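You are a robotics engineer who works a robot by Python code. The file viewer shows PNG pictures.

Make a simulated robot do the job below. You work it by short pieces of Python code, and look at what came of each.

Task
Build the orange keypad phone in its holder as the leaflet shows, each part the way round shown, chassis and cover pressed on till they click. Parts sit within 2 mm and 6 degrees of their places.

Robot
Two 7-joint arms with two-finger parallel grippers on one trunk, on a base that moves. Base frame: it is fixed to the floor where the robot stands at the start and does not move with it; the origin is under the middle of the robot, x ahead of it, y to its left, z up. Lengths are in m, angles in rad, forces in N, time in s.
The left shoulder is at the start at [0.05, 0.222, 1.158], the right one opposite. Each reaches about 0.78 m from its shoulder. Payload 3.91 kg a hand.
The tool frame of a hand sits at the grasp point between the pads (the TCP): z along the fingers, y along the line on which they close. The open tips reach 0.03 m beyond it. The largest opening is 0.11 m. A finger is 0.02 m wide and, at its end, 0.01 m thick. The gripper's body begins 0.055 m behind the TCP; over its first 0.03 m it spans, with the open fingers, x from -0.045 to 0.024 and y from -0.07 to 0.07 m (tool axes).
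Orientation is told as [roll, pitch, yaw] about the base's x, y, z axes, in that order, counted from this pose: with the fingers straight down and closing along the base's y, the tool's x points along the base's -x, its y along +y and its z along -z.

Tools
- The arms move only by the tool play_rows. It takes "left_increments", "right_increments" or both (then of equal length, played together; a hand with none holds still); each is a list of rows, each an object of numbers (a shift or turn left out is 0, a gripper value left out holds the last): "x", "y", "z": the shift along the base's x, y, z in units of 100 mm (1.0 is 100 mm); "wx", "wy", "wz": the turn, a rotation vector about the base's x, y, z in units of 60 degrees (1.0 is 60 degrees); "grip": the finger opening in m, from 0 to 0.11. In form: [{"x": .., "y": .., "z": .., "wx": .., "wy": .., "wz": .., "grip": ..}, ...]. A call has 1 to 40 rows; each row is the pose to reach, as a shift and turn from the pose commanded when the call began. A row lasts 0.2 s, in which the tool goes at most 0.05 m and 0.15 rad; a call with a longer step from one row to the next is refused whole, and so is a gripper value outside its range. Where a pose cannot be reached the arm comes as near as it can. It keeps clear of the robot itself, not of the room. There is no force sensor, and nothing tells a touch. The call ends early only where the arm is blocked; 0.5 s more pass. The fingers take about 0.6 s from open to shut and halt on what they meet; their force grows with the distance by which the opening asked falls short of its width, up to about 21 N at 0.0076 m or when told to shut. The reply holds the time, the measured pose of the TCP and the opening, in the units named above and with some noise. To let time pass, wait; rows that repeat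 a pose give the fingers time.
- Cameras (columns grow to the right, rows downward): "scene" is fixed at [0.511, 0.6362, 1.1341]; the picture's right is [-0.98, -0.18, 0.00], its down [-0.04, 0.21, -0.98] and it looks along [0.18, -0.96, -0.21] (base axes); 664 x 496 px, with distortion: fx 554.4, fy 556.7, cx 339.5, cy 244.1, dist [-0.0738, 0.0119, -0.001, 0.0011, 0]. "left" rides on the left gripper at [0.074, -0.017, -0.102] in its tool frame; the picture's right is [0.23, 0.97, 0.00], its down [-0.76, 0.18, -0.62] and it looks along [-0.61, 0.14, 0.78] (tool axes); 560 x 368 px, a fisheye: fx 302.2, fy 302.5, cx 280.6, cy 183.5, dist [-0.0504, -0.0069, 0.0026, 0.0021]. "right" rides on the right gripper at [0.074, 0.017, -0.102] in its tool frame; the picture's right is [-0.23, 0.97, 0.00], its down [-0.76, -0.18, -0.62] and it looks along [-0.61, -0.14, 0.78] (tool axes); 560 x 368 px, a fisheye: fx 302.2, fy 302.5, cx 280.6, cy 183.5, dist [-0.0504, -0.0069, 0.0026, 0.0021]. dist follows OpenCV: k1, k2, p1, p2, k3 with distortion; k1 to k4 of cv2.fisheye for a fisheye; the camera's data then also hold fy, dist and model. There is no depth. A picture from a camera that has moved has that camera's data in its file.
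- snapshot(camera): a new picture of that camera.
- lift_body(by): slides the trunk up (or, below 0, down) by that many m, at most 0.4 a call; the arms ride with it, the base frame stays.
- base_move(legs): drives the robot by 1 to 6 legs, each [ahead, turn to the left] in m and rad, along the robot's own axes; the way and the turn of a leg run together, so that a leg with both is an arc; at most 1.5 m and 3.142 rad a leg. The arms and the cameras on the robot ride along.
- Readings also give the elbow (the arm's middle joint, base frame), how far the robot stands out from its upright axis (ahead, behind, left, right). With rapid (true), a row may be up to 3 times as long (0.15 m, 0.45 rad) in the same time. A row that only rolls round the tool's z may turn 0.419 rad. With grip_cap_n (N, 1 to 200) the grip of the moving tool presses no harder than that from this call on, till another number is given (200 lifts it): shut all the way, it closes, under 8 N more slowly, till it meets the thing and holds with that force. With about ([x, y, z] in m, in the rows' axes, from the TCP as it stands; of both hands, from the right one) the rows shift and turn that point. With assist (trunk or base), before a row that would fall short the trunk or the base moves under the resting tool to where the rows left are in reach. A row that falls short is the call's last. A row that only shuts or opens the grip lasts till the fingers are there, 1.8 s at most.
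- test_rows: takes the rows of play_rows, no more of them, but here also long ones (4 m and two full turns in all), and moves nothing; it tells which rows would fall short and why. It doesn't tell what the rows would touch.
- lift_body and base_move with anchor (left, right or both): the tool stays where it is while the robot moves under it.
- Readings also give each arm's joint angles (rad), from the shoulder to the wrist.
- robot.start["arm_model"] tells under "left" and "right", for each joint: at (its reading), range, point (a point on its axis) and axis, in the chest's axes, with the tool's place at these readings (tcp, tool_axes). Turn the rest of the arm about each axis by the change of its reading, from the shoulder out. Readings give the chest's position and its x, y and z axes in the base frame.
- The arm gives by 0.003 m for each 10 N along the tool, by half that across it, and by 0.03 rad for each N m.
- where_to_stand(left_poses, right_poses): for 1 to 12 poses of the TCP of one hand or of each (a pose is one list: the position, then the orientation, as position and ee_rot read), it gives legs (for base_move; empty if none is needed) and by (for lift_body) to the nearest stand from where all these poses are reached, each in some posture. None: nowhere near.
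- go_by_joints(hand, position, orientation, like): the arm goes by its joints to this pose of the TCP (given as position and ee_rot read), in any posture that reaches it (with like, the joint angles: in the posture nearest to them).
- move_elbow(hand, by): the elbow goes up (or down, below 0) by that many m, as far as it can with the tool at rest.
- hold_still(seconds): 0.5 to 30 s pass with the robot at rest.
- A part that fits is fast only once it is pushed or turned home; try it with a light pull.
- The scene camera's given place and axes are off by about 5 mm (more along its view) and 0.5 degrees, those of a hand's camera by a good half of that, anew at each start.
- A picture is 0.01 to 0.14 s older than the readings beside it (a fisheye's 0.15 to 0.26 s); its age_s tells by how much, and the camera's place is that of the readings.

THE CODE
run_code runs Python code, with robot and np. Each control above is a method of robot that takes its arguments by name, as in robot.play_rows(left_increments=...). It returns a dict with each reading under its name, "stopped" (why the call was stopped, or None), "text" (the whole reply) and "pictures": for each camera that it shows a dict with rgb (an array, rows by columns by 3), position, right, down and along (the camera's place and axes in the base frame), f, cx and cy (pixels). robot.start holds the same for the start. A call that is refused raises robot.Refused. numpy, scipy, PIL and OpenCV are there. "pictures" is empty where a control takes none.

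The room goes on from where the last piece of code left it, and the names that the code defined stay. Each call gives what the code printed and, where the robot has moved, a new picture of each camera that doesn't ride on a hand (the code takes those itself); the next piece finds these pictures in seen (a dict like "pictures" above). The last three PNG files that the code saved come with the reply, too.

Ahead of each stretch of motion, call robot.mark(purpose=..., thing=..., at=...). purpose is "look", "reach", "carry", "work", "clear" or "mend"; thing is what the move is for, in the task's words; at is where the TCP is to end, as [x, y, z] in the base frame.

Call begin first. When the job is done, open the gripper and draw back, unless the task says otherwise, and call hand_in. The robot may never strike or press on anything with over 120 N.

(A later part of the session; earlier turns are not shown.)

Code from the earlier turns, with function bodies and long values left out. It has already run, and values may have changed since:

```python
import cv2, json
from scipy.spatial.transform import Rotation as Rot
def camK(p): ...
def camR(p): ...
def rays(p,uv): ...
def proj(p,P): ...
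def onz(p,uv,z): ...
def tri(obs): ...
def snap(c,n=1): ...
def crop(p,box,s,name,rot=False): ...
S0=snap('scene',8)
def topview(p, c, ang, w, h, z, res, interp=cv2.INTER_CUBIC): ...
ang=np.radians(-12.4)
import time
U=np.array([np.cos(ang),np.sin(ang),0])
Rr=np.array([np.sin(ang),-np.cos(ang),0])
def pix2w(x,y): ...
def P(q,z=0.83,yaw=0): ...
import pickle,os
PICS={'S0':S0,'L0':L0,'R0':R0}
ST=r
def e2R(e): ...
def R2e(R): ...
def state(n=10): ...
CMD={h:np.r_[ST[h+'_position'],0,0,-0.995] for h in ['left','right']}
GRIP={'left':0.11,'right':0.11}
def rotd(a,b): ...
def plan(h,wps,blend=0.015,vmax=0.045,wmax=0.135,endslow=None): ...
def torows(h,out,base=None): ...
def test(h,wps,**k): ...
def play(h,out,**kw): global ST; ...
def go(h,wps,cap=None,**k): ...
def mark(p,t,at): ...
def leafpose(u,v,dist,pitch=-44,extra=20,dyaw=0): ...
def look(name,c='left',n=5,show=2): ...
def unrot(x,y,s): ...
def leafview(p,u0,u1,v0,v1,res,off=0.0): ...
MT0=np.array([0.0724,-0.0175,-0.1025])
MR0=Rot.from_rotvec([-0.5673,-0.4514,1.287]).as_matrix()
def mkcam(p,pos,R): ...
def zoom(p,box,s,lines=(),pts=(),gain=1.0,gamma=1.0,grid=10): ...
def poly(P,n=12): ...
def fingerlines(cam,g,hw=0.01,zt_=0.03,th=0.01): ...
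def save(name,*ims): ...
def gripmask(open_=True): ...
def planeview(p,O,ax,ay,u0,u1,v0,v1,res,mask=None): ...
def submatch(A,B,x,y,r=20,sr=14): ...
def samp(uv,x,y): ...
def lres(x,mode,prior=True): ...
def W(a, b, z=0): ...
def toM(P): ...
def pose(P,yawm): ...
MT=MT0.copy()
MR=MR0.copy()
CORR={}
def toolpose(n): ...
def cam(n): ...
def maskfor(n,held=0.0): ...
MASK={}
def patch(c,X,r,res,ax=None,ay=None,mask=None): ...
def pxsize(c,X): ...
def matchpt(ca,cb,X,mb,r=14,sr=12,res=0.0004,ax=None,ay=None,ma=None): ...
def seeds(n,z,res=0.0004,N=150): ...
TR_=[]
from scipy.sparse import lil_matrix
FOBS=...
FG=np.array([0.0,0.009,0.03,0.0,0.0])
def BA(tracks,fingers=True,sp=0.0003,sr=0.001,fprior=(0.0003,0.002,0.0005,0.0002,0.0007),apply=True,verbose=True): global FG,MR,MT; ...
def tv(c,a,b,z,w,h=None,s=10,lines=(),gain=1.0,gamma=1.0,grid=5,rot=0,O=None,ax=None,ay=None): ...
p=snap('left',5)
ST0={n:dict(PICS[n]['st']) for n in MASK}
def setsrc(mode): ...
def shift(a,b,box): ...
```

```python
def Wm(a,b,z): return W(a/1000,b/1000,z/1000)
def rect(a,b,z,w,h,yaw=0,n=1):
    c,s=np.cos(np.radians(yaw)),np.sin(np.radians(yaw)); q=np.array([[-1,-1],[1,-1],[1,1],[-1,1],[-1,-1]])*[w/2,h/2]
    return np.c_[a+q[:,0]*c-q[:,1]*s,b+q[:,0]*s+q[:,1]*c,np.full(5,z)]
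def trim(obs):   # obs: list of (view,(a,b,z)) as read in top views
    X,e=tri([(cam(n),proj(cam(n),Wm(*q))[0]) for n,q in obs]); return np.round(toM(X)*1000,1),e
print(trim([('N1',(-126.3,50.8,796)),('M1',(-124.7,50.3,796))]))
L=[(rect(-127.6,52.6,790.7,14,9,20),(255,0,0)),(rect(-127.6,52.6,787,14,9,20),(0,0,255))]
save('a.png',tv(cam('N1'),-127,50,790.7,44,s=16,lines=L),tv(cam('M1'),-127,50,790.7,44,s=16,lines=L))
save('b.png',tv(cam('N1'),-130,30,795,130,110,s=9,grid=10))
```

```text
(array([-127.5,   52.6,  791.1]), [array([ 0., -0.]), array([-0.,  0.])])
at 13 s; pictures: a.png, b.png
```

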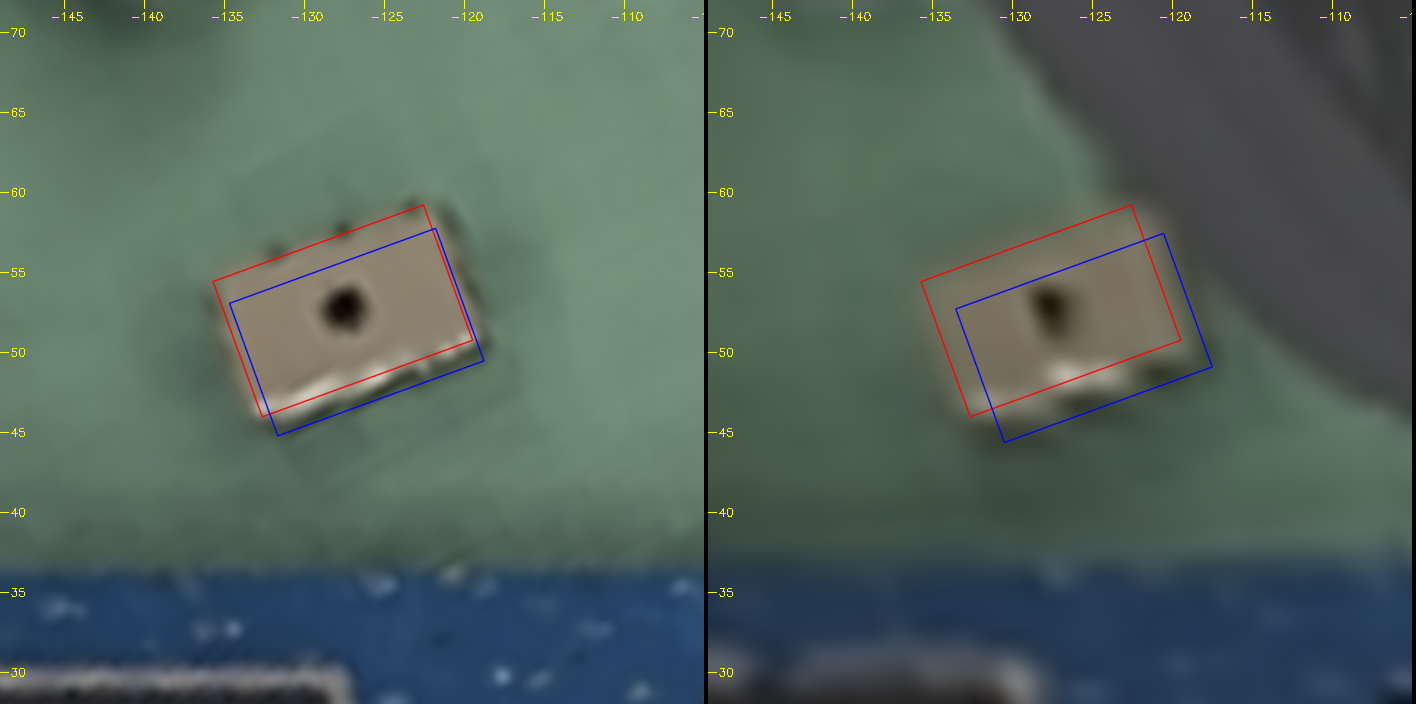

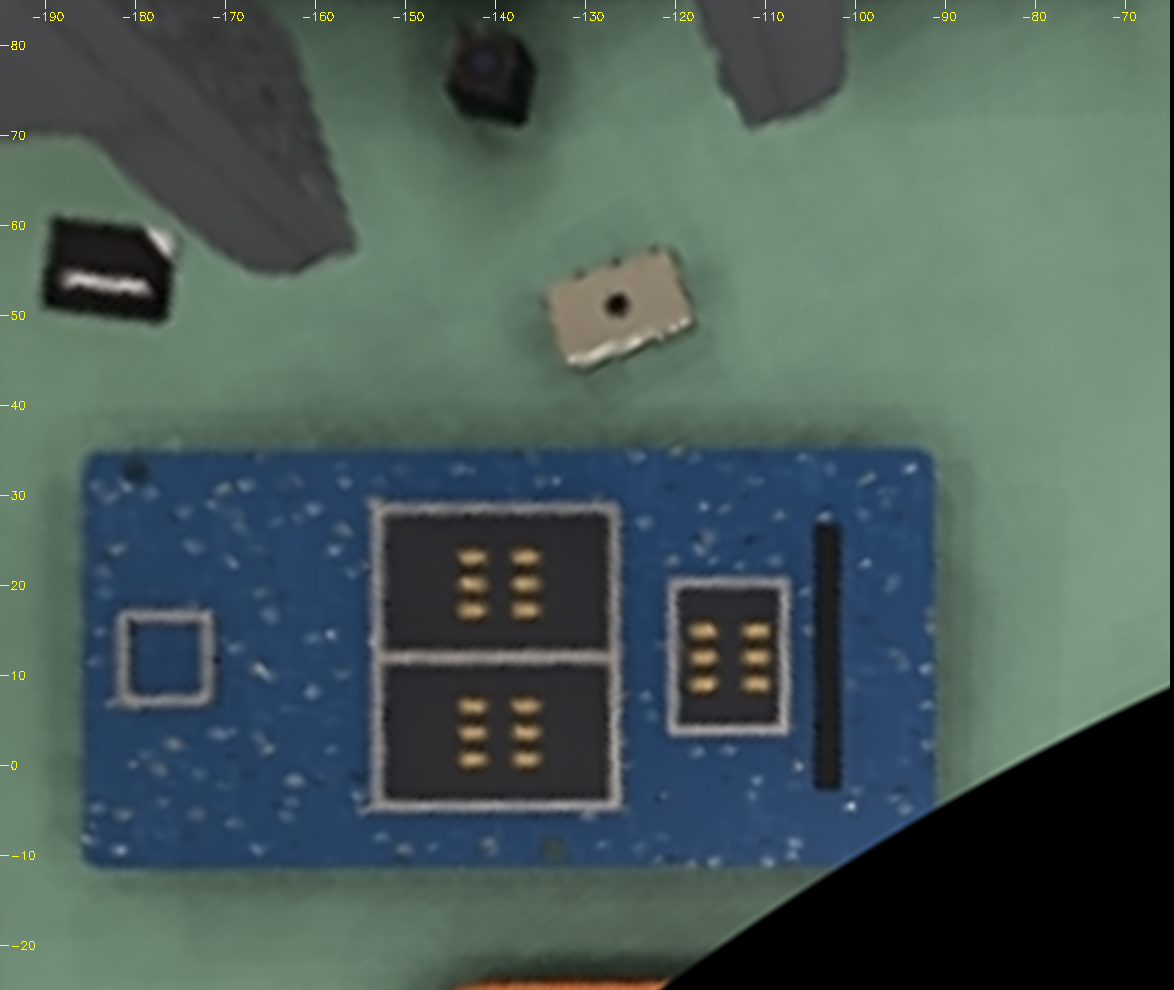

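```python
CMD['left'][:3]+=[-0.0005,-0.0014,-0.0003]
TIP=0.0302
def hp(a,b,tipz,yaw):   # hand pose from mat mm, fingertip height in mm, yaw in deg
    return pose(Wm(a,b,tipz+TIP*1000),yaw)
def off(a,b,yaw,da,db):
    c,s=np.cos(np.radians(yaw)),np.sin(np.radians(yaw)); return a+da*c-db*s,b+da*s+db*c
def handcam(n):   # camera in the hand frame: a right, b forward, z above the fingertips (mm)
    P0=hp(0,0,0,0); R=e2R(P0[3:]); return mkcam(PICS[n],P0[:3]+R@MT,R@MR)
def handat(n):
    p,R=toolpose(n); tip=p+R@[0,0,TIP]; e=R2e(R); return np.r_[toM(tip)*1000,np.degrees((e[2]-ang+np.pi)%(2*np.pi)-np.pi),np.degrees(e[:2])].round(2)
def look(name,c='left',n=4,show=0,held=0.0):
    time.sleep(0.4)
    p=snap(c,n); p['cmd']=CMD[c].copy() if c in CMD else None; p['st']={k:v for k,v in ST.items() if k!='pictures'}
    PICS[name]=p
    with open(f'pic_{name}.pkl','wb') as f: pickle.dump(p,f)
    if c=='left': MASK[name]=maskfor(name,held)
    if show: crop(p,(0,0,p['rgb'].shape[1],p['rgb'].shape[0]),show,f'{name}.png',c!='scene')
    return p
a,b=off(-127.6,52.6,20,0,3); G_=hp(a,b,788.5,20)
mark('reach','navigation key',G_)
r=go('left',[(hp(a,b,806,20),0.021,0.02),(G_,0.021,0.008)],blend=0.006)
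p=look('N2',show=2.5)
def addview(n,sr=8,thr=0.9,sel=None):
    k=0; cb=cam(n); C={}
    for t in TR_:
        if t.get('leaf') or t.get('gone') or (sel and not sel(t)): continue
        uv=proj(cb,t['X'])[0]
        if not(5<uv[0]<555 and 5<uv[1]<300) or not MASK[n][int(uv[1]),int(uv[0])]: continue
        for m in t['obs']:
            if m not in C: C[m]=cam(m)
        d=(t['X']-cb['position']); d/=np.linalg.norm(d)
        sc=lambda m:pxsize(C[m],t['X'])*(2-d@(t['X']-C[m]['position'])/np.linalg.norm(t['X']-C[m]['position']))**3
        ref=min([m for m in t['obs'] if m!=n],key=sc)
        X=onz(C[ref],t['obs'][ref],t['X'][2])[0]
        m=matchpt(C[ref],cb,X,MASK[n],sr=sr)
        if m and m[1]>thr: t['obs'][n]=m[0]; k+=1
    print(n,'matched',k)
addview('N2'); BA(TR_,sp=0.0006,sr=0.0015,verbose=['M1','N1','N2']); print(handat('N2'))
L=[(rect(0,-3,2.3,14,9),(255,0,0))]
save('a.png',tv(handcam('N2'),0,0,2.3,50,s=16,lines=L))
```

```text
t=14.6 n=5 err mm [ 0.5  0.1 -0.6] rot [0.002 0.003 0.003] gap 0.0211 q [1.3, 1.55, -1.81, 1.864, -1.735, 1.087, -1.656] stopped=None
N2 matched 37
cost 193.3 of 293 mount [  77.43  -18.42 -104.98] rot [ 0.0027 -0.0001  0.0058] finger [-0.12  9.42 30.16 -0.02  1.06]
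 sd [0.49 0.33 0.72 1.78 1.45 1.16 0.29 0.1  0.49 0.2  0.32]
  M1 75 med px 0.08 corr [-1.34 -0.55  0.52 -0.2   1.27 -1.88]
  N1 39 med px 0.05 corr [ 1.9   1.39  0.59  1.67 -0.53 -0.96]
  N2 37 med px 0.06 corr [-0.82 -0.37 -0.51 -1.99 -0.1   1.84]
 finger res [-0.2 -0.4 -0.   0.2 -0.6  0.5 -0.2  0.2  0.9 -0.1 -0.1  0.4  0.1 -0.9]
[-128.23   55.03  787.39   20.3     0.      0.18]
at 15 s; pictures: scene, N2.png, a.png
```

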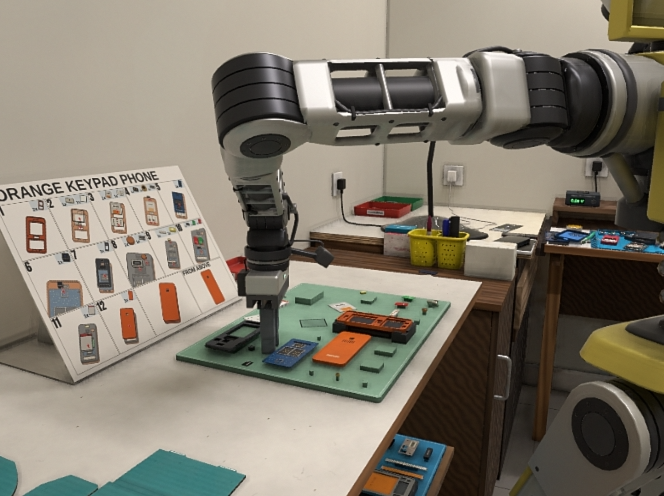

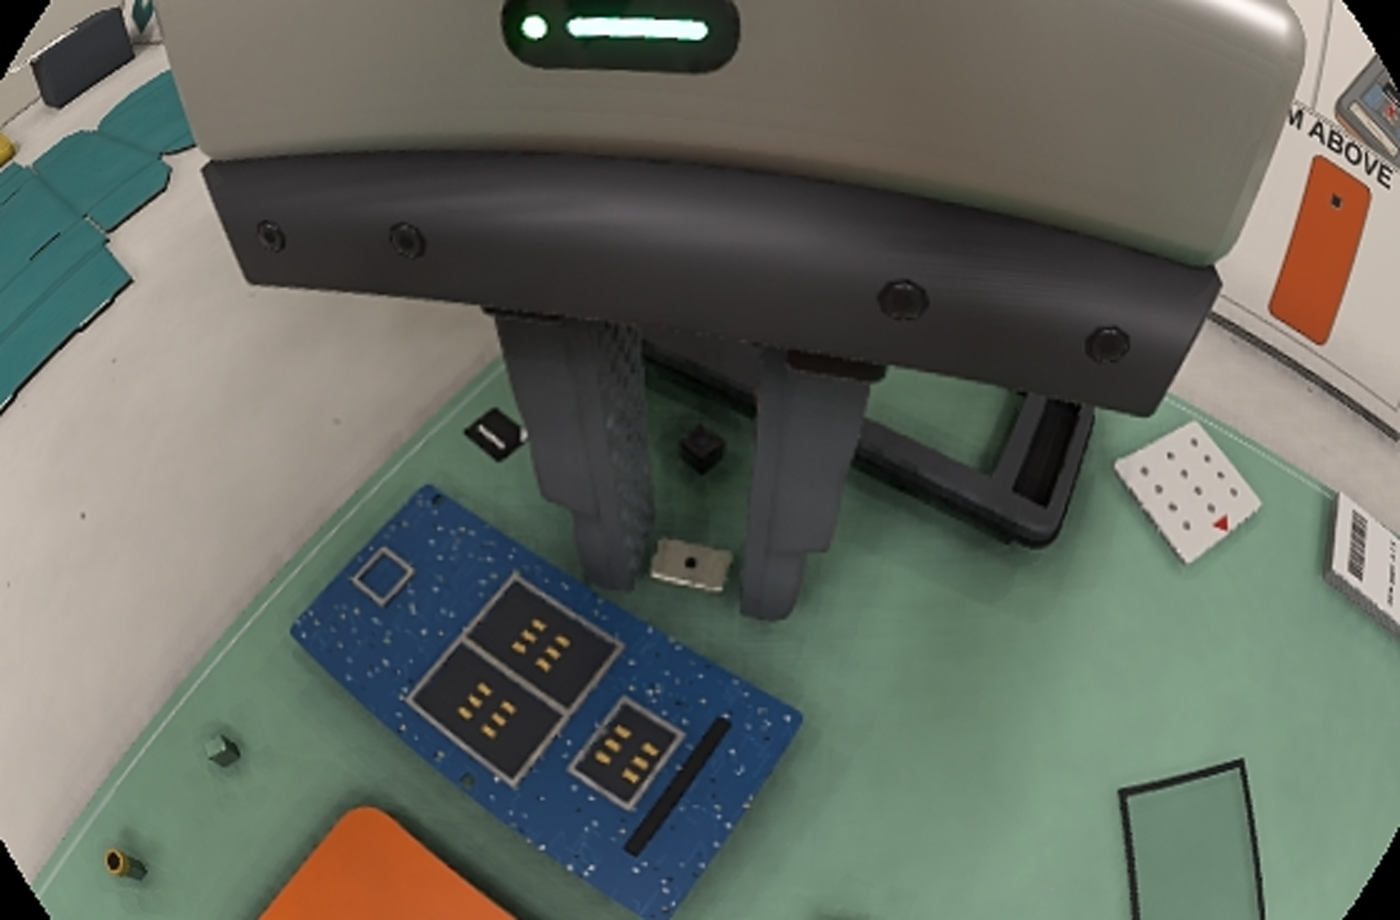

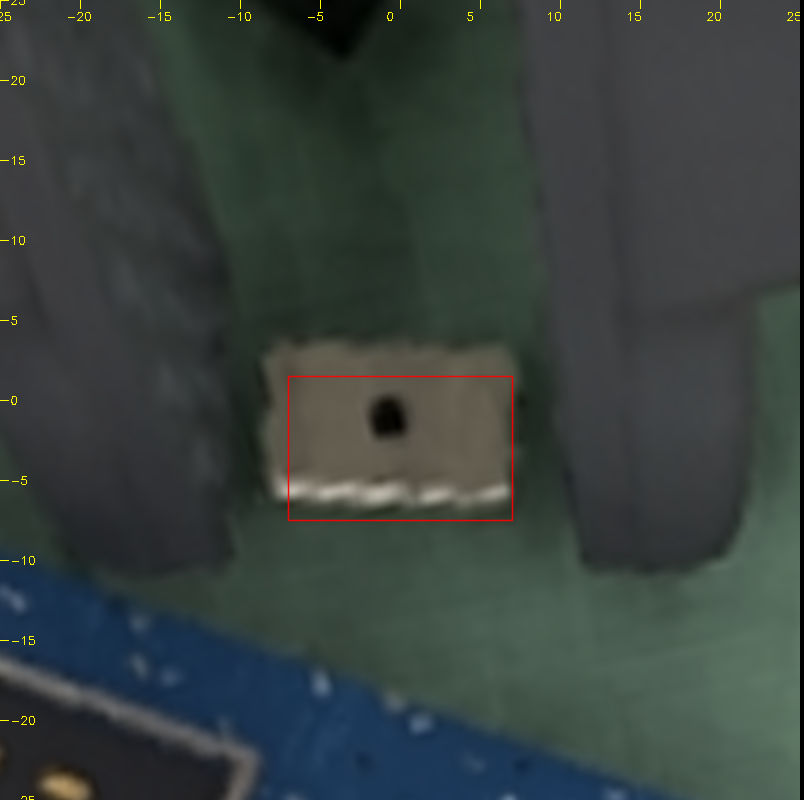

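```python
import inspect
SIG={n:2.5 for n in['M1','N1','LA','LB','LC','LD']}
_src='''
def BA(tracks,fingers=True,sp=0.0005,sr=0.0012,fprior=(0.0003,0.002,0.0005,0.0002,0.0007),apply=True,verbose=True):
    global MT,MR,FG
    names=sorted({n for t in tracks for n in t['obs']}); nv=len(names); ni={n:i for i,n in enumerate(names)}
    O={n:(np.array([k for k,t in enumerate(tracks) if n in t['obs']]),np.array([t['obs'][n] for t in tracks if n in t['obs']])) for n in names}
    base={n:(np.array(PICS[n]['st']['left_position'],float),e2R(PICS[n]['st']['left_ee_rot'])) for n in names}
    X0=np.array([t['X'] for t in tracks]); o=11+6*nv
    sig=np.array([[sp*SIG.get(n,1)]*3+[sr*SIG.get(n,1)]*3 for n in names])
    def cams(x):
        mt=MT0+x[:3]; mr=MR0@Rot.from_rotvec(x[3:6]).as_matrix(); C={}
        for n in names:
            d=x[11+6*ni[n]:17+6*ni[n]]; p=base[n][0]+d[:3]; R=Rot.from_rotvec(d[3:]).as_matrix()@base[n][1]
            C[n]=mkcam(PICS[n],p+R@mt,R@mr)
        return mt,mr,C
    F0=np.array([0,0.009,0.03,0,0])
    def res(x):
        mt,mr,C=cams(x); X=X0+x[o:].reshape(-1,3); out=[]
        for n in names:
            e=(proj(C[n],X[O[n][0]])-O[n][1])/0.2; r=np.linalg.norm(e,axis=1,keepdims=True)+1e-9
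            out.append((e*np.sqrt(4*np.log1p(r**2/4))/r).ravel())
        f=F0+x[6:11]; ct=mkcam(PICS['M1'],mt,mr)
        Pf=[[f[0]+sx*f[1],f[3]+sy*(g+f[4])/2,f[2]] for g,sy,sx,_ in FOBS]
        out.append(((proj(ct,Pf)-[q[3] for q in FOBS])/0.5).ravel()*(1 if fingers else 1e-3))
        out+=[x[:3]/0.003,x[3:6]/0.005,x[6:11]/np.array(fprior),(x[11:o].reshape(-1,6)/sig).ravel()]
        return np.concatenate(out)
    N=o+3*len(tracks); x0=np.zeros(N); x0[:3]=MT-MT0; x0[3:6]=Rot.from_matrix(MR0.T@MR).as_rotvec(); x0[6:11]=FG-F0
    for n in names:
        if n in CORR: x0[11+6*ni[n]:17+6*ni[n]]=CORR[n]
    M=len(res(x0)); S=lil_matrix((M,N),dtype=int); k=0
    for n in names:
        for t in O[n][0]:
            S[k:k+2,:6]=1; S[k:k+2,11+6*ni[n]:17+6*ni[n]]=1; S[k:k+2,o+3*t:o+3*t+3]=1; k+=2
    S[k:k+2*len(FOBS),:11]=1; k+=2*len(FOBS)
    for i in range(o): S[k+i,i]=1
    from scipy.optimize._numdiff import approx_derivative,group_columns
    import scipy.sparse as sps, scipy.sparse.linalg as spl
    S=S.tocsr(); grp=group_columns(S); x=x0; lam=1e-7; c0=np.sum(res(x)**2)
    for it in range(60):
        J=approx_derivative(res,x,method='2-point',abs_step=1e-8,sparsity=(S,grp)); r=res(x); Hh=(J.T@J).tocsc()
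        for tr in range(10):
            dx=-spl.spsolve(Hh+sps.diags(lam*Hh.diagonal()+1e2),J.T@r); c1=np.sum(res(x+dx)**2)
            if c1<c0: break
            lam*=8
        if c1>=c0: break
        x=x+dx; lam=max(lam/10,1e-10); done=c0-c1<0.005 and lam<1e-5; c0=c1
        if done: break
    mt,mr,C=cams(x); X=X0+x[o:].reshape(-1,3)
    lu=spl.splu((Hh+sps.diags(np.full(N,1e2))).tocsc()); sd=np.sqrt(np.diag(lu.solve(np.eye(N,11))[:11]))
    if verbose:
        print('it',it,'cost',round(c0,1),'of',M-N,'mount',(mt*1000).round(2),'rot',x[3:6].round(4),'finger',((F0+x[6:11])*1000).round(2),' sd',(sd*1000).round(2))
        for n in (names if verbose is True else verbose):
            e=np.linalg.norm(proj(C[n],X[O[n][0]])-O[n][1],axis=1); print(' ',n,len(e),'med px',np.median(e).round(2),'corr',(x[11+6*ni[n]:17+6*ni[n]]*1000).round(2))
    if apply:
        MT,MR,FG=mt,mr,F0+x[6:11]
        for n in names: CORR[n]=x[11+6*ni[n]:17+6*ni[n]].copy()
        for t,q in zip(tracks,X): t['X']=q
'''
exec(_src)
def addseeds(ref,others,z,zs,N=120,thr=0.92,sr=8,sel=None):
    ca=cam(ref); C={n:cam(n) for n in others}; have=np.array([t['obs'][ref] for t in TR_ if ref in t['obs']]+[[-99,-99]]); k=0
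    for uv in seeds(ref,z,N=N):
        if np.min(np.linalg.norm(have-uv,axis=1))<7: continue
        if sel and not sel(toM(onz(ca,uv,z)[0])*1000): continue
        obs={ref:uv}
        for n in others:
            best=None
            for zz in zs:
                m=matchpt(ca,C[n],onz(ca,uv,zz)[0],MASK[n],sr=sr)
                if m and (best is None or m[1]>best[1]): best=m
            if best and best[1]>thr: obs[n]=best[0]
        if len(obs)>1:
            X,e=tri([(cam(n),u) for n,u in obs.items()])
            if np.abs(e).max()<1.2 and 0.78<X[2]<0.83: TR_.append(dict(ref=ref,obs=obs,X=X)); k+=1
    print('new tracks',k)
addseeds('N1',['N2','M1','L1'],0.794,(0.789,0.795,0.802))
BA(TR_); print(handat('N2'))
for t in TR_:
    q=toM(t['X'])*1000
    if len(t['obs'])>2 and not t.get('leaf') and (q[2]<792): print(np.round(q,1),list(t['obs']))
```

```text
new tracks 42
it 4 cost 202.7 of 375 mount [  77.42  -18.18 -105.03] rot [ 0.0034 -0.0011  0.006 ] finger [-0.03  9.41 30.1   0.01  0.99]  sd [0.51 0.3  0.77 1.54 1.29 1.2  0.29 0.12 0.49 0.2  0.37]
  L0 20 med px 0.18 corr [ 0.04 -0.09 -0.12  0.62 -0.28  0.22]
  L1 44 med px 0.12 corr [ 0.16  0.01  0.12  0.53  0.13 -0.48]
  LA 69 med px 0.02 corr [ 0.56  0.83 -0.89 -0.35 -0.39  0.24]
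  LB 75 med px 0.02 corr [-1.02  0.05 -0.64  0.5  -2.01 -0.38]
  LC 55 med px 0.02 corr [-1.21 -1.07  0.59  0.81  3.22  2.09]
  LD 17 med px 0.03 corr [ 1.67  0.19  0.94 -1.05 -1.07  0.02]
  M1 89 med px 0.08 corr [-1.55 -0.53  1.46  0.09  0.68 -3.25]
  N1 81 med px 0.05 corr [ 2.36  1.65  0.9   2.53 -1.5  -1.98]
  N2 68 med px 0.04 corr [-0.33 -0.1  -0.38 -1.17 -0.04  0.81]
[-128.62   55.45  787.52   20.24    0.05    0.18]
[-23.3  53.6 786.7] ['M1', 'N1', 'N2']
[  4.3  71.8 786.6] ['M1', 'N1', 'N2']
[ 26.5 140.8 791.1] ['M1', 'N1', 'N2']
[-15.9 135.1 788.4] ['M1', 'N1', 'N2']
[-22.  138.1 788.8] ['M1', 'N1', 'N2']
[-43.3 137.  789.1] ['M1', 'N1', 'N2']
[-33.8 130.7 789.1] ['M1', 'N1', 'N2']
[-26.4 117.9 788.5] ['M1', 'N1', 'N2']
[-24.8 140.6 789. ] ['M1', 'N1', 'N2']
[-50.8 134.7 789.1] ['M1', 'N1', 'N2']
[ -4.7 149.7 788. ] ['M1', 'N1', 'N2']
[ 37.8 143.2 791.4] ['N1', 'N2', 'M1', 'L1']
[-38.5 133.9 789. ] ['N1', 'N2', 'M1']
[-13.7 148.8 788.1] ['N1', 'N2', 'L1']
[-31.3 144.8 788.8] ['N1', 'N2', 'M1']
[ 53.6 139.1 791.5] ['N1', 'M1', 'L1']
[-94.7  35.5 791.2] ['N1', 'N2', 'L1']
[-92.2  12.2 790.9] ['N1', 'N2', 'M1']
[-101.2   35.8  791.5] ['N1', 'N2', 'L1']
at 15 s; pictures: none, as the robot has not moved
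```

```python
def blob(n,uv,r=3,dark=True):
    a=PICS[n]['f32'].mean(2); uv=np.array(uv,float)
    for i in range(4):
        x,y=np.round(uv).astype(int); w=a[y-r:y+r+1,x-r:x+r+1]; w=(np.median(w)-w) if dark else (w-np.median(w)); w=np.clip(w-0.15*w.max(),0,None)
        Y,X=np.mgrid[y-r:y+r+1,x-r:x+r+1]; uv=np.array([(w*X).sum(),(w*Y).sum()])/w.sum()
    return uv
ob=[(cam(n),blob(n,proj(cam(n),Wm(-128,53.5,790))[0])) for n in['M1','N1','N2']]
X,e=tri(ob); print(toM(X)*1000,e)
def grip(g,cap=None,rows=1):
    out=np.array([np.r_[CMD['left'],g]]*rows); return play('left',out,**({} if cap is None else dict(grip_cap_n=cap)))
r=grip(0.011,cap=5)
p=look('N3',held=0.008)
L=[(rect(0,-2,2.5,14,9),(255,0,0))]
save('a.png',tv(handcam('N2'),0,0,2.5,40,s=16,lines=L,gain=1.4),tv(handcam('N3'),0,0,2.5,40,s=16,lines=L,gain=1.4))
```

```text
[-129.70295755   55.10614965  786.98030344] [array([0. , 0.3]), array([0.2, 0.1]), array([ 0. , -0.7])]
t=15.4 n=1 err mm [ 0.5  0.1 -0.6] rot [0.002 0.003 0.003] gap 0.0155 q [1.3, 1.552, -1.81, 1.866, -1.735, 1.087, -1.656] stopped=None
at 16 s; pictures: scene, a.png
```

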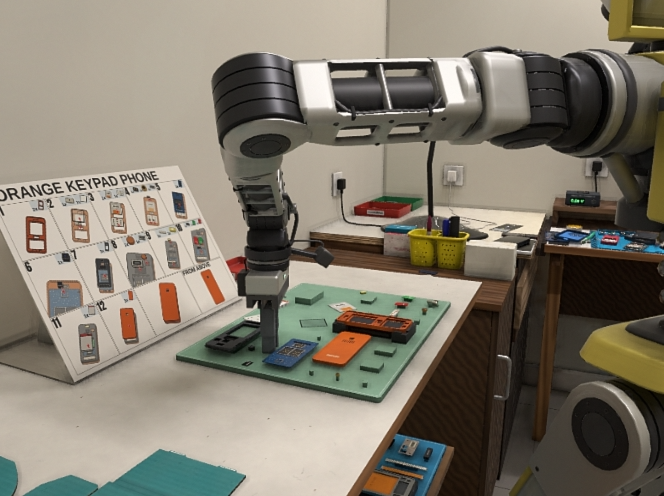

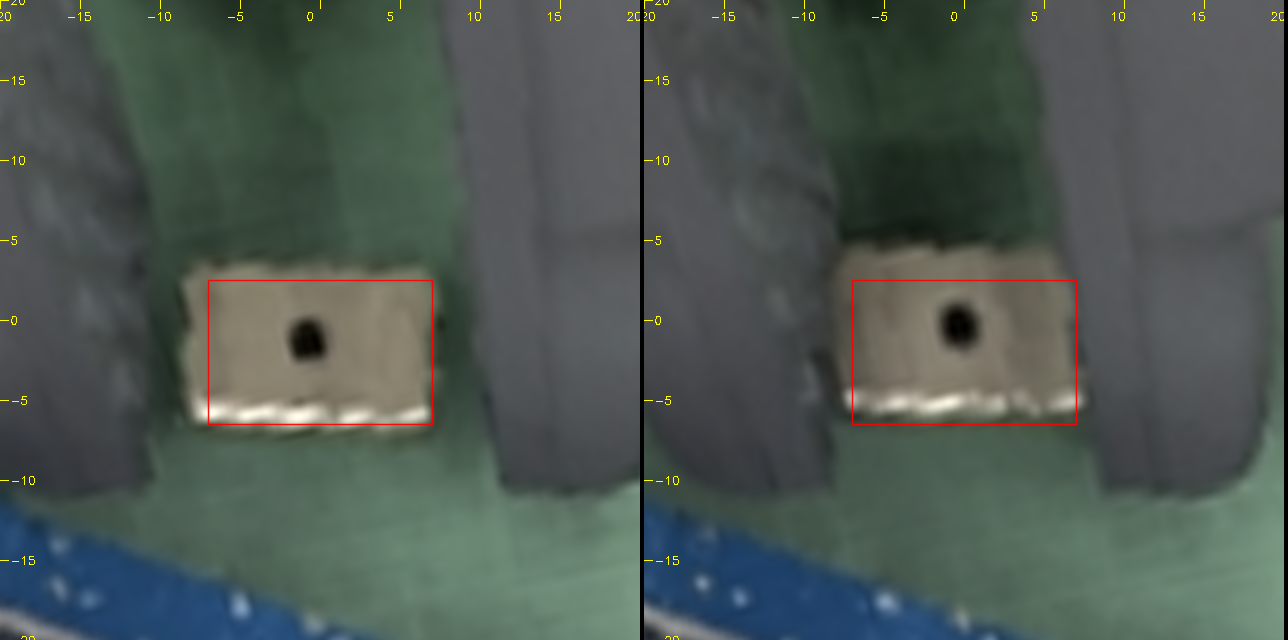

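```python
def tripatch(ref,q,others,r=14,sr=10,res=0.0004,it=3):
    ca=cam(ref); X=Wm(*q); uv=proj(ca,X)[0]; one=np.ones((368,560),np.uint8)
    for i in range(it):
        ob=[(ca,uv)]; sc=[]
        for n in others:
            m=matchpt(ca,cam(n),X,one,r=r,sr=sr,res=res)
            if m: ob.append((cam(n),m[0])); sc.append((n,round(m[1],3)))
        if len(ob)<2: return None
        Y,e=tri(ob); X=onz(ca,uv,Y[2])[0]
    return np.round(toM(Y)*1000,2),np.round(e,2).tolist(),sc
print(tripatch('N2',(-129,54,789),['N1','M1'],r=16)); print(tripatch('N2',(-129,54,789),['N1'],r=22)); print(tripatch('N1',(-129,54,789),['M1','L1'],r=24))
print('card',tripatch('N1',(-185,58,787),['M1','N2','L1'],r=16))
for z in(788,):
    save('a.png',*[tv(cam(n),-129,54,z,28,s=16,gain=1.3) for n in['M1','N1','N2']])
```

```text
(array([-128.76,   53.69,  790.01]), [[-0.0, 0.3], [-0.1, -0.0], [-0.0, -0.1]], [('N1', 0.786), ('M1', 0.725)])
(array([-129.33,   54.43,  788.06]), [[0.1, -0.0], [-0.0, 0.0]], [('N1', 0.732)])
(array([-128.97,   55.41,  787.78]), [[-1.2, 0.9], [-0.9, 0.7], [0.2, -1.1]], [('M1', 0.817), ('L1', 0.347)])
card (array([-187.22,   59.55,  783.37]), [[0.1, 0.3], [-0.3, 0.0], [-0.1, -0.5], [0.2, -0.0]], [('M1', 0.974), ('N2', 0.966), ('L1', 0.934)])
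at 16 s; pictures: a.png
```

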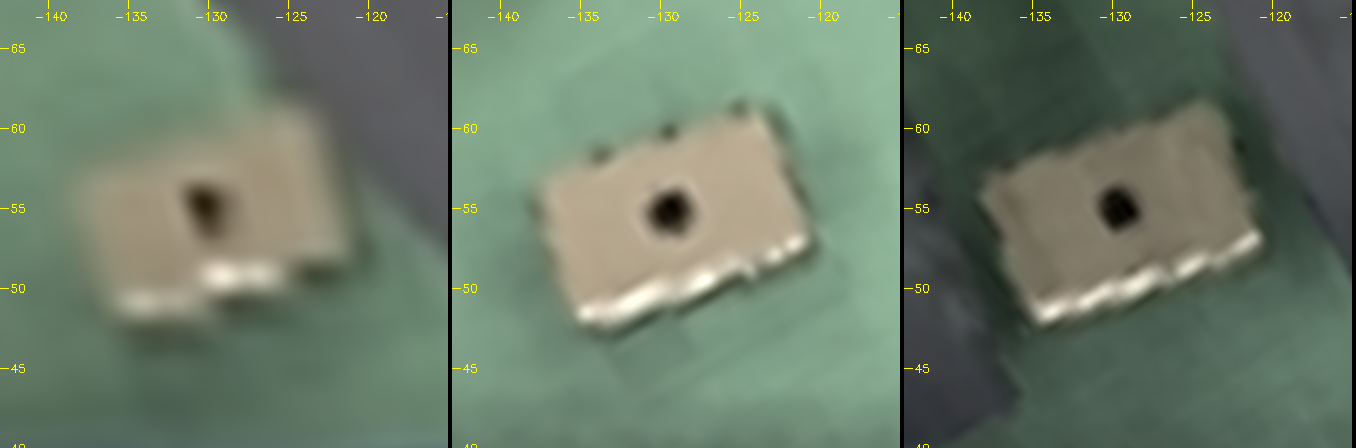

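```python
def plan(h,wps,blend=0.015,vmax=0.045,wmax=0.135,ease=(0.6,0.3,0.06)):
    pts=[np.r_[CMD[h],GRIP[h]]]; vs=[]
    for wp in wps:
        g=wp[1] if len(wp)>1 and wp[1] is not None else pts[-1][6]
        pts.append(np.r_[wp[0],g]); vs.append(wp[2] if len(wp)>2 else vmax)
    pts=np.array(pts); dense=[pts[0]]; dv=[]
    def seg(a,b,v,n=60):
        for t in np.linspace(0,1,n+1)[1:]: dense.append(a+(b-a)*t); dv.append(v)
    cur=pts[0]
    for i in range(1,len(pts)):
        if i<len(pts)-1 and blend>0:
            l0=np.linalg.norm(pts[i,:3]-pts[i-1,:3]); l1=np.linalg.norm(pts[i+1,:3]-pts[i,:3])
            a=pts[i]+(pts[i-1]-pts[i])*min(0.45,blend/max(l0,1e-6)); b=pts[i]+(pts[i+1]-pts[i])*min(0.45,blend/max(l1,1e-6))
            seg(cur,a,vs[i-1])
            for t in np.linspace(0,1,31)[1:]: dense.append((1-t)**2*a+2*t*(1-t)*pts[i]+t*t*b); dv.append(1/((1-t)/vs[i-1]+t/vs[i]))
            cur=b
        else: seg(cur,pts[i],vs[i-1]); cur=pts[i]
    dense=np.array(dense); dv=np.array(dv)
    Rs=Rot.from_euler('xyz',dense[:,3:6]); dth=(Rs[1:]*Rs[:-1].inv()).magnitude()
    ds=np.maximum(np.maximum(np.linalg.norm(np.diff(dense[:,:3],axis=0),axis=1)/dv,dth/wmax),np.abs(np.diff(dense[:,6]))/0.03)+1e-9
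    s=np.r_[0,np.cumsum(ds)]; L=s[-1]
    if L<=1.0: wts=np.array([0.7,0.3]) if L>0.3 else np.ones(1)
    else:
        m=max(0,int(np.ceil(L-0.55-sum(ease)))); wts=np.r_[0.55,np.ones(m),ease]
    si=np.cumsum(wts)/wts.sum()*L
    out=np.stack([np.interp(si,s,dense[:,k]) for k in range(7)],1); out[-1]=pts[-1]
    return out
def here():
    q=toM(CMD['left'][:3])*1000; return q[0],q[1],q[2]-TIP*1000,np.degrees(CMD['left'][5]-ang)
a,b,z,y=here()
HS=hp(3,-68,835,0)
mark('carry','navigation key',HS)
r=go('left',[(hp(a,b,z+14,y),None,0.008)])
p=look('N4',held=0.008)
save('a.png',tv(handcam('N3'),0,0,1,40,s=16,gain=1.4),tv(handcam('N4'),0,0,1,40,s=16,gain=1.4))
addview('N4'); BA(TR_,verbose=['N1','N2','N4'])
```

```text
t=16.8 n=5 err mm [ 0.6 -1.7  0.5] rot [0.002 0.003 0.003] gap 0.0155 q [1.318, 1.574, -1.782, 1.888, -1.723, 1.133, -1.663] stopped=None
N4 matched 63
it 10 cost 238.7 of 501 mount [  77.47  -18.07 -104.92] rot [ 0.0027 -0.0019  0.0065] finger [-0.06  9.41 30.09  0.02  0.95]  sd [0.5  0.29 0.77 1.45 1.23 1.19 0.29 0.12 0.49 0.2  0.37]
  N1 81 med px 0.05 corr [ 2.53  0.77  1.62  3.2  -0.92 -2.1 ]
  N2 68 med px 0.04 corr [-0.15 -0.95  0.38 -0.68  0.19  0.65]
  N4 63 med px 0.04 corr [-0.38  1.26 -1.21 -0.78 -0.28  0.29]
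at 17 s; pictures: scene, a.png
```

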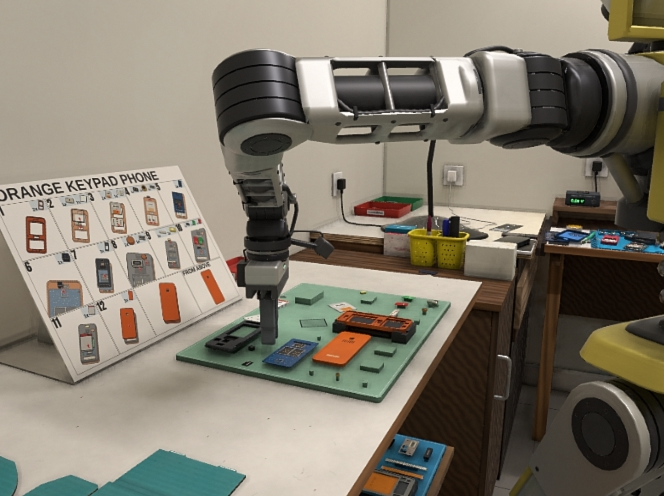

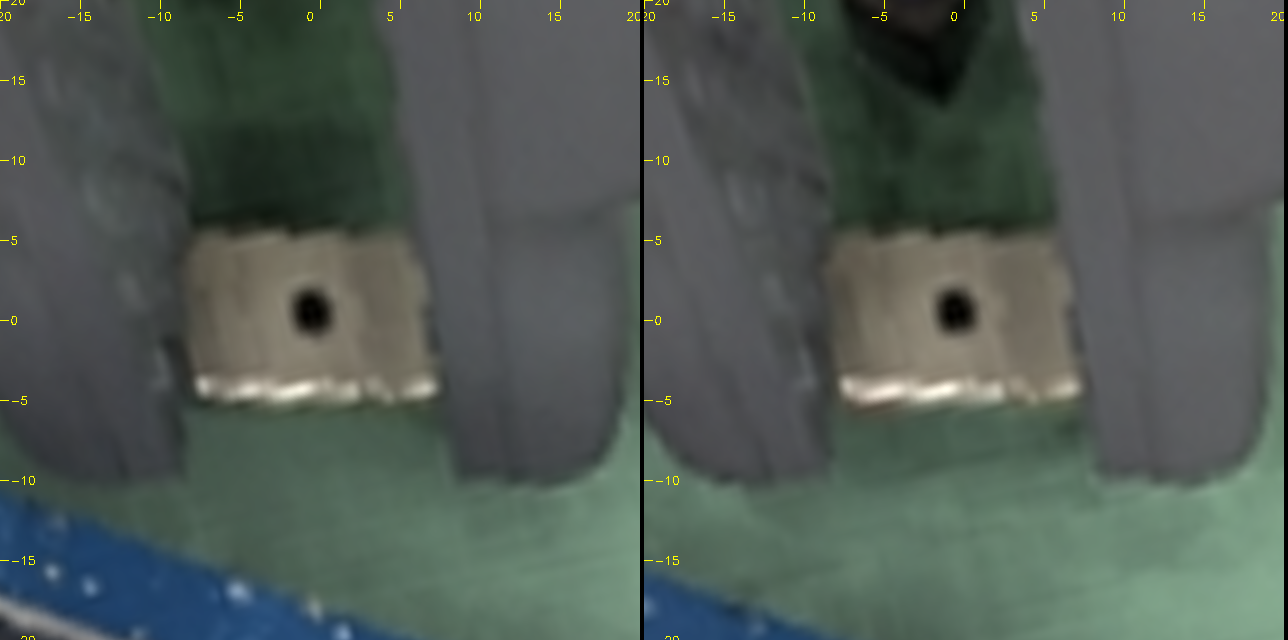

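```python
def blendpose(p,shift=(0,0,0),wc=0.7):
    st=p['st']; st['raw_p']=np.array(st.get('raw_p',st['left_position']),float); st['raw_e']=np.array(st.get('raw_e',st['left_ee_rot']),float)
    c=p['cmd']; st['left_position']=wc*(c[:3]+shift)+(1-wc)*st['raw_p']
    st['left_ee_rot']=R2e(Rot.from_matrix([e2R(c[3:]),e2R(st['raw_e'])]).mean([0.4,0.6]).as_matrix())
for n in['M1','N1','LA','LB','LC','LD']: blendpose(PICS[n],np.array([-0.0005,-0.0014,-0.0003]),0.5)
for n in['N2','N3','N4']: blendpose(PICS[n])
def look(name,c='left',n=4,show=0,held=0.0):
    time.sleep(0.3)
    p=snap(c,n); p['cmd']=CMD[c].copy() if c in CMD else None; p['st']={k:v for k,v in ST.items() if k!='pictures'}
    PICS[name]=p
    if c=='left': blendpose(p); MASK[name]=maskfor(name,held)
    with open(f'pic_{name}.pkl','wb') as f: pickle.dump(p,f)
    if show: crop(p,(0,0,p['rgb'].shape[1],p['rgb'].shape[0]),show,f'{name}.png',c!='scene')
    return p
print(tripatch('M1',(2,-67,805),['L1','L0'],r=24,sr=14))
a,b,z,y=here()
r=go('left',[(hp(a+3,b-3,830,y),None,0.025),(hp(-52,-52,842,6),None,0.04)],blend=0.015)
p=look('N5',held=0.008,show=2.5)
```

```text
(array([  2.05, -67.1 , 803.8 ]), [[-0.2, -0.2], [0.1, 0.1]], [('L0', 0.921)])
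t=18.5 n=7 err mm [ 0.8 -0.1  0.2] rot [-0.001 -0.005  0.004] gap 0.0155 q [1.312, 1.468, -1.686, 2.29, -1.847, 1.312, -1.396] stopped=None
at 19 s; pictures: scene, N5.png
```

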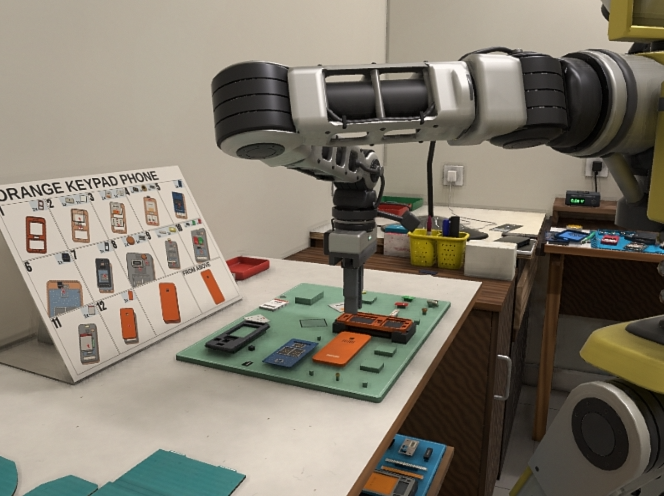

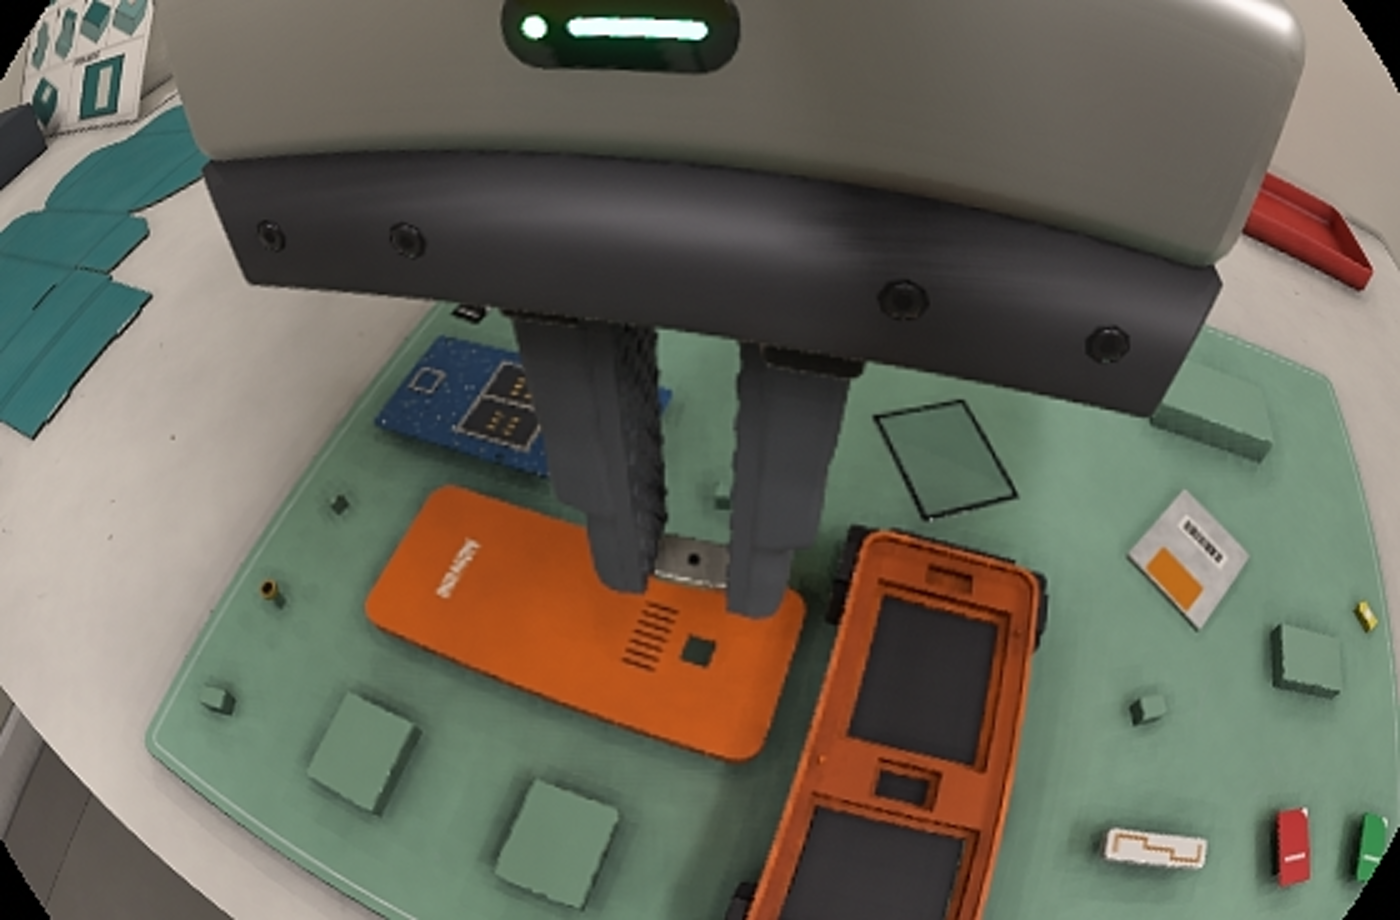

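```python
def drop(a,b,r):
    for t in TR_:
        q=toM(t['X'])*1000
        if np.hypot(q[0]-a,q[1]-b)<r: t['gone']=True
drop(-129,54,14)
addview('N5',sr=10); addseeds('N5',['M1','L1','N1','N2','L0'],0.793,(0.787,0.795,0.803),N=200); BA(TR_)
save('a.png',tv(cam('N5'),2,-50,804,70,125,s=9,grid=10,gain=1.3),tv(cam('M1'),2,-50,804,70,125,s=9,grid=10,gain=1.3))
for t in TR_:
    q=toM(t['X'])*1000
    if 'N5' in t['obs'] and q[0]>-60: print(np.round(q,1),len(t['obs']),end='; ')
```

```text
N5 matched 23
new tracks 17
it 12 cost 262.9 of 566 mount [  77.4   -18.18 -104.91] rot [ 0.0029 -0.001   0.0055] finger [-0.06  9.41 30.1   0.02  0.95]  sd [0.48 0.29 0.77 1.38 1.2  1.17 0.29 0.12 0.49 0.2  0.36]
  L0 29 med px 0.14 corr [ 0.04 -0.41 -0.05  0.49 -0.56 -1.08]
  L1 45 med px 0.14 corr [ 0.03 -0.18  0.28  0.7  -0.36 -1.19]
  LA 69 med px 0.02 corr [ 0.37  0.89 -0.1  -0.86 -0.46 -0.27]
  LB 75 med px 0.02 corr [-1.09 -0.13 -1.49 -0.02 -1.9  -0.62]
  LC 55 med px 0.02 corr [-0.63 -1.04  0.31  1.39  3.4   2.29]
  LD 17 med px 0.03 corr [ 1.36  0.29  1.27 -1.63 -1.03  0.1 ]
  M1 97 med px 0.09 corr [-2.2  -1.23  1.15  1.54  0.61 -4.92]
  N1 81 med px 0.05 corr [ 1.99  0.73  1.59  2.56 -1.55 -2.35]
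  N2 68 med px 0.04 corr [-0.22 -0.75 -0.09 -0.42  0.24  0.66]
  N4 63 med px 0.04 corr [-0.38  0.22 -0.92 -0.76 -0.08  0.27]
  N5 40 med px 0.05 corr [ 0.56  1.21  0.34 -0.53  0.16  2.28]
[ 70.1 -73.3 797.3] 4; [ 98.8  43.7 788.9] 3; [102.  -73.6 797.1] 4; [111.7  34.3 788.9] 3; [-51.  -51.6 794.5] 3; [ 96.8   7.8 788.9] 3; [ 12.6 -76.5 805.9] 3; [ 78.3  21.1 789.1] 3; [102.4  18.5 788.9] 3; [-11.1 -84.8 802.1] 3; [102.6   4.5 788.8] 3; [ 87.4  29.6 788.8] 3; [ -8.6 -62.7 803.5] 3; [ 21.5 -62.  804.1] 4; [ 99.3  58.9 789.3] 3; [-34.8 -77.7 794. ] 3; [139.5 -11.1 794.5] 2; [194.8  30.4 788.3] 2; [199.9  21.6 787.5] 2; [197.3  26.  791.7] 2; [142.4  -9.  784.6] 2; [137.5 -60.1 791.4] 2; [-59.3 -99.  792.1] 2; [128.7  41.  786.7] 2; [219.8 172.5 787.4] 2;
at 19 s; pictures: a.png
```

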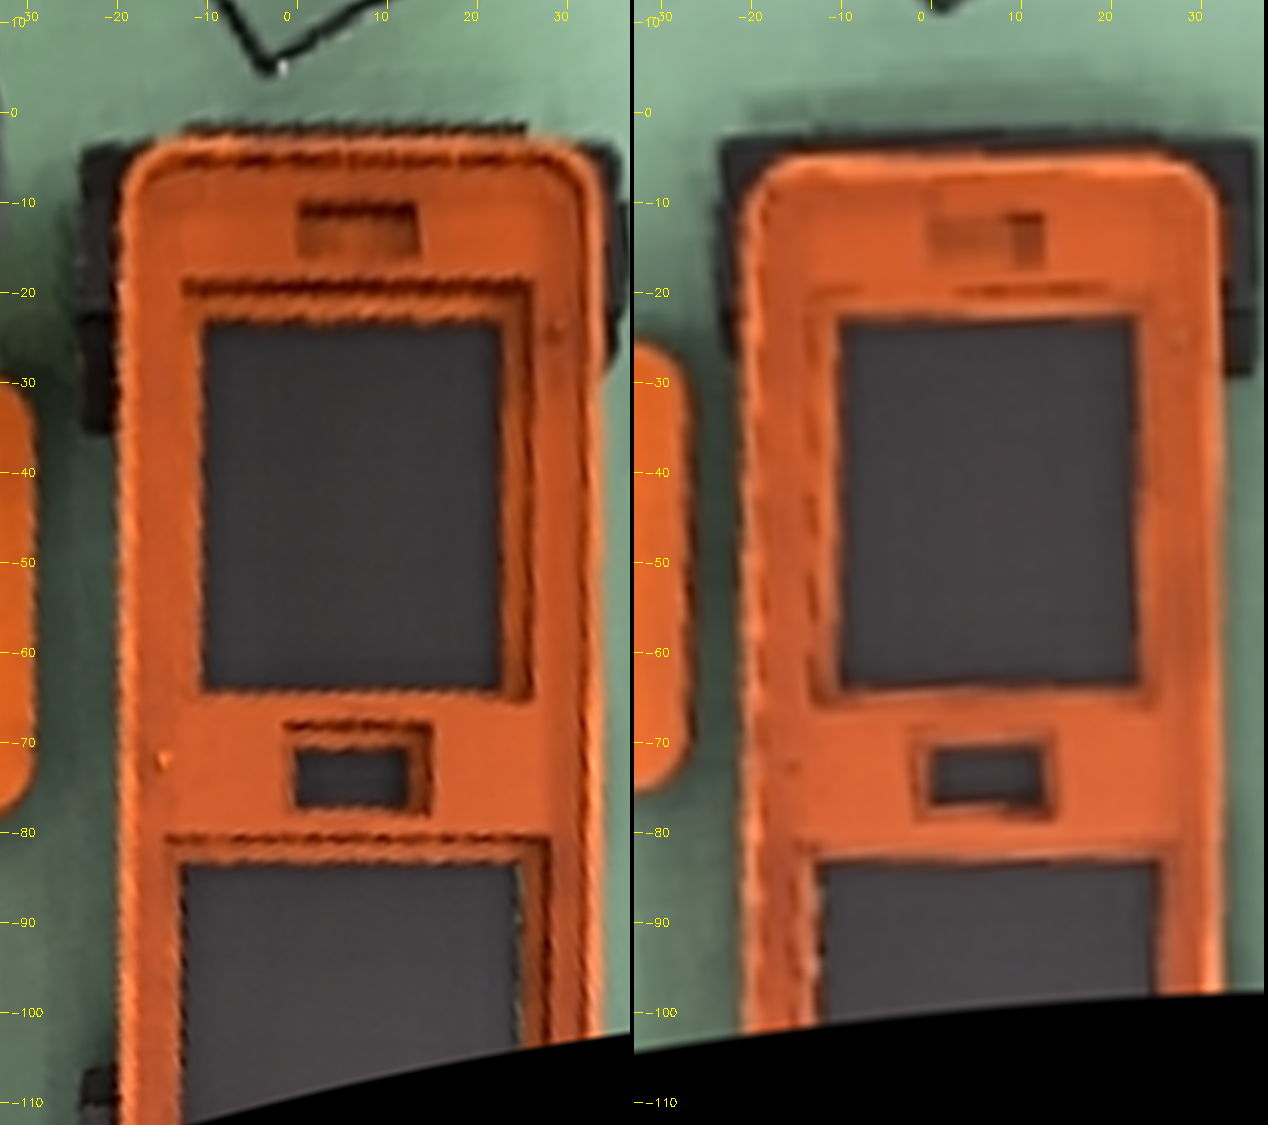

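```python
HS=hp(6.4,-74.2,821,0.2)
r=go('left',[(HS,None,0.025)])
p=look('N6',held=0.008,show=2.5)
addview('N6',sr=8); addseeds('N6',['N5','M1','L1','L0'],0.793,(0.787,0.795,0.803),N=200); BA(TR_,verbose=['N5','N6']); print(handat('N6'))
save('a.png',tv(cam('N6'),5,-62,807,70,135,s=9,grid=10,gain=1.3),tv(cam('N5'),5,-62,807,70,135,s=9,grid=10,gain=1.3))
```

```text
t=20.1 n=6 err mm [ 0.4 -0.1 -1.5] rot [ 0.001 -0.001  0.008] gap 0.0155 q [1.377, 1.213, -1.801, 2.227, -1.883, 1.293, -1.288] stopped=None
N6 matched 25
new tracks 25
it 5 cost 338.6 of 673 mount [  77.29  -18.18 -104.86] rot [ 0.0032 -0.0007  0.005 ] finger [-0.09  9.4  30.1   0.03  0.91]  sd [0.47 0.28 0.76 1.3  1.15 1.14 0.28 0.12 0.49 0.2  0.36]
  N5 51 med px 0.06 corr [ 0.48  1.11  0.56 -1.04 -0.13  1.99]
  N6 50 med px 0.07 corr [-0.07  0.39 -0.48  0.78  0.23  0.82]
[  5.99 -74.22 820.07   0.52   0.08  -0.01]
at 20 s; pictures: scene, N6.png, a.png
```

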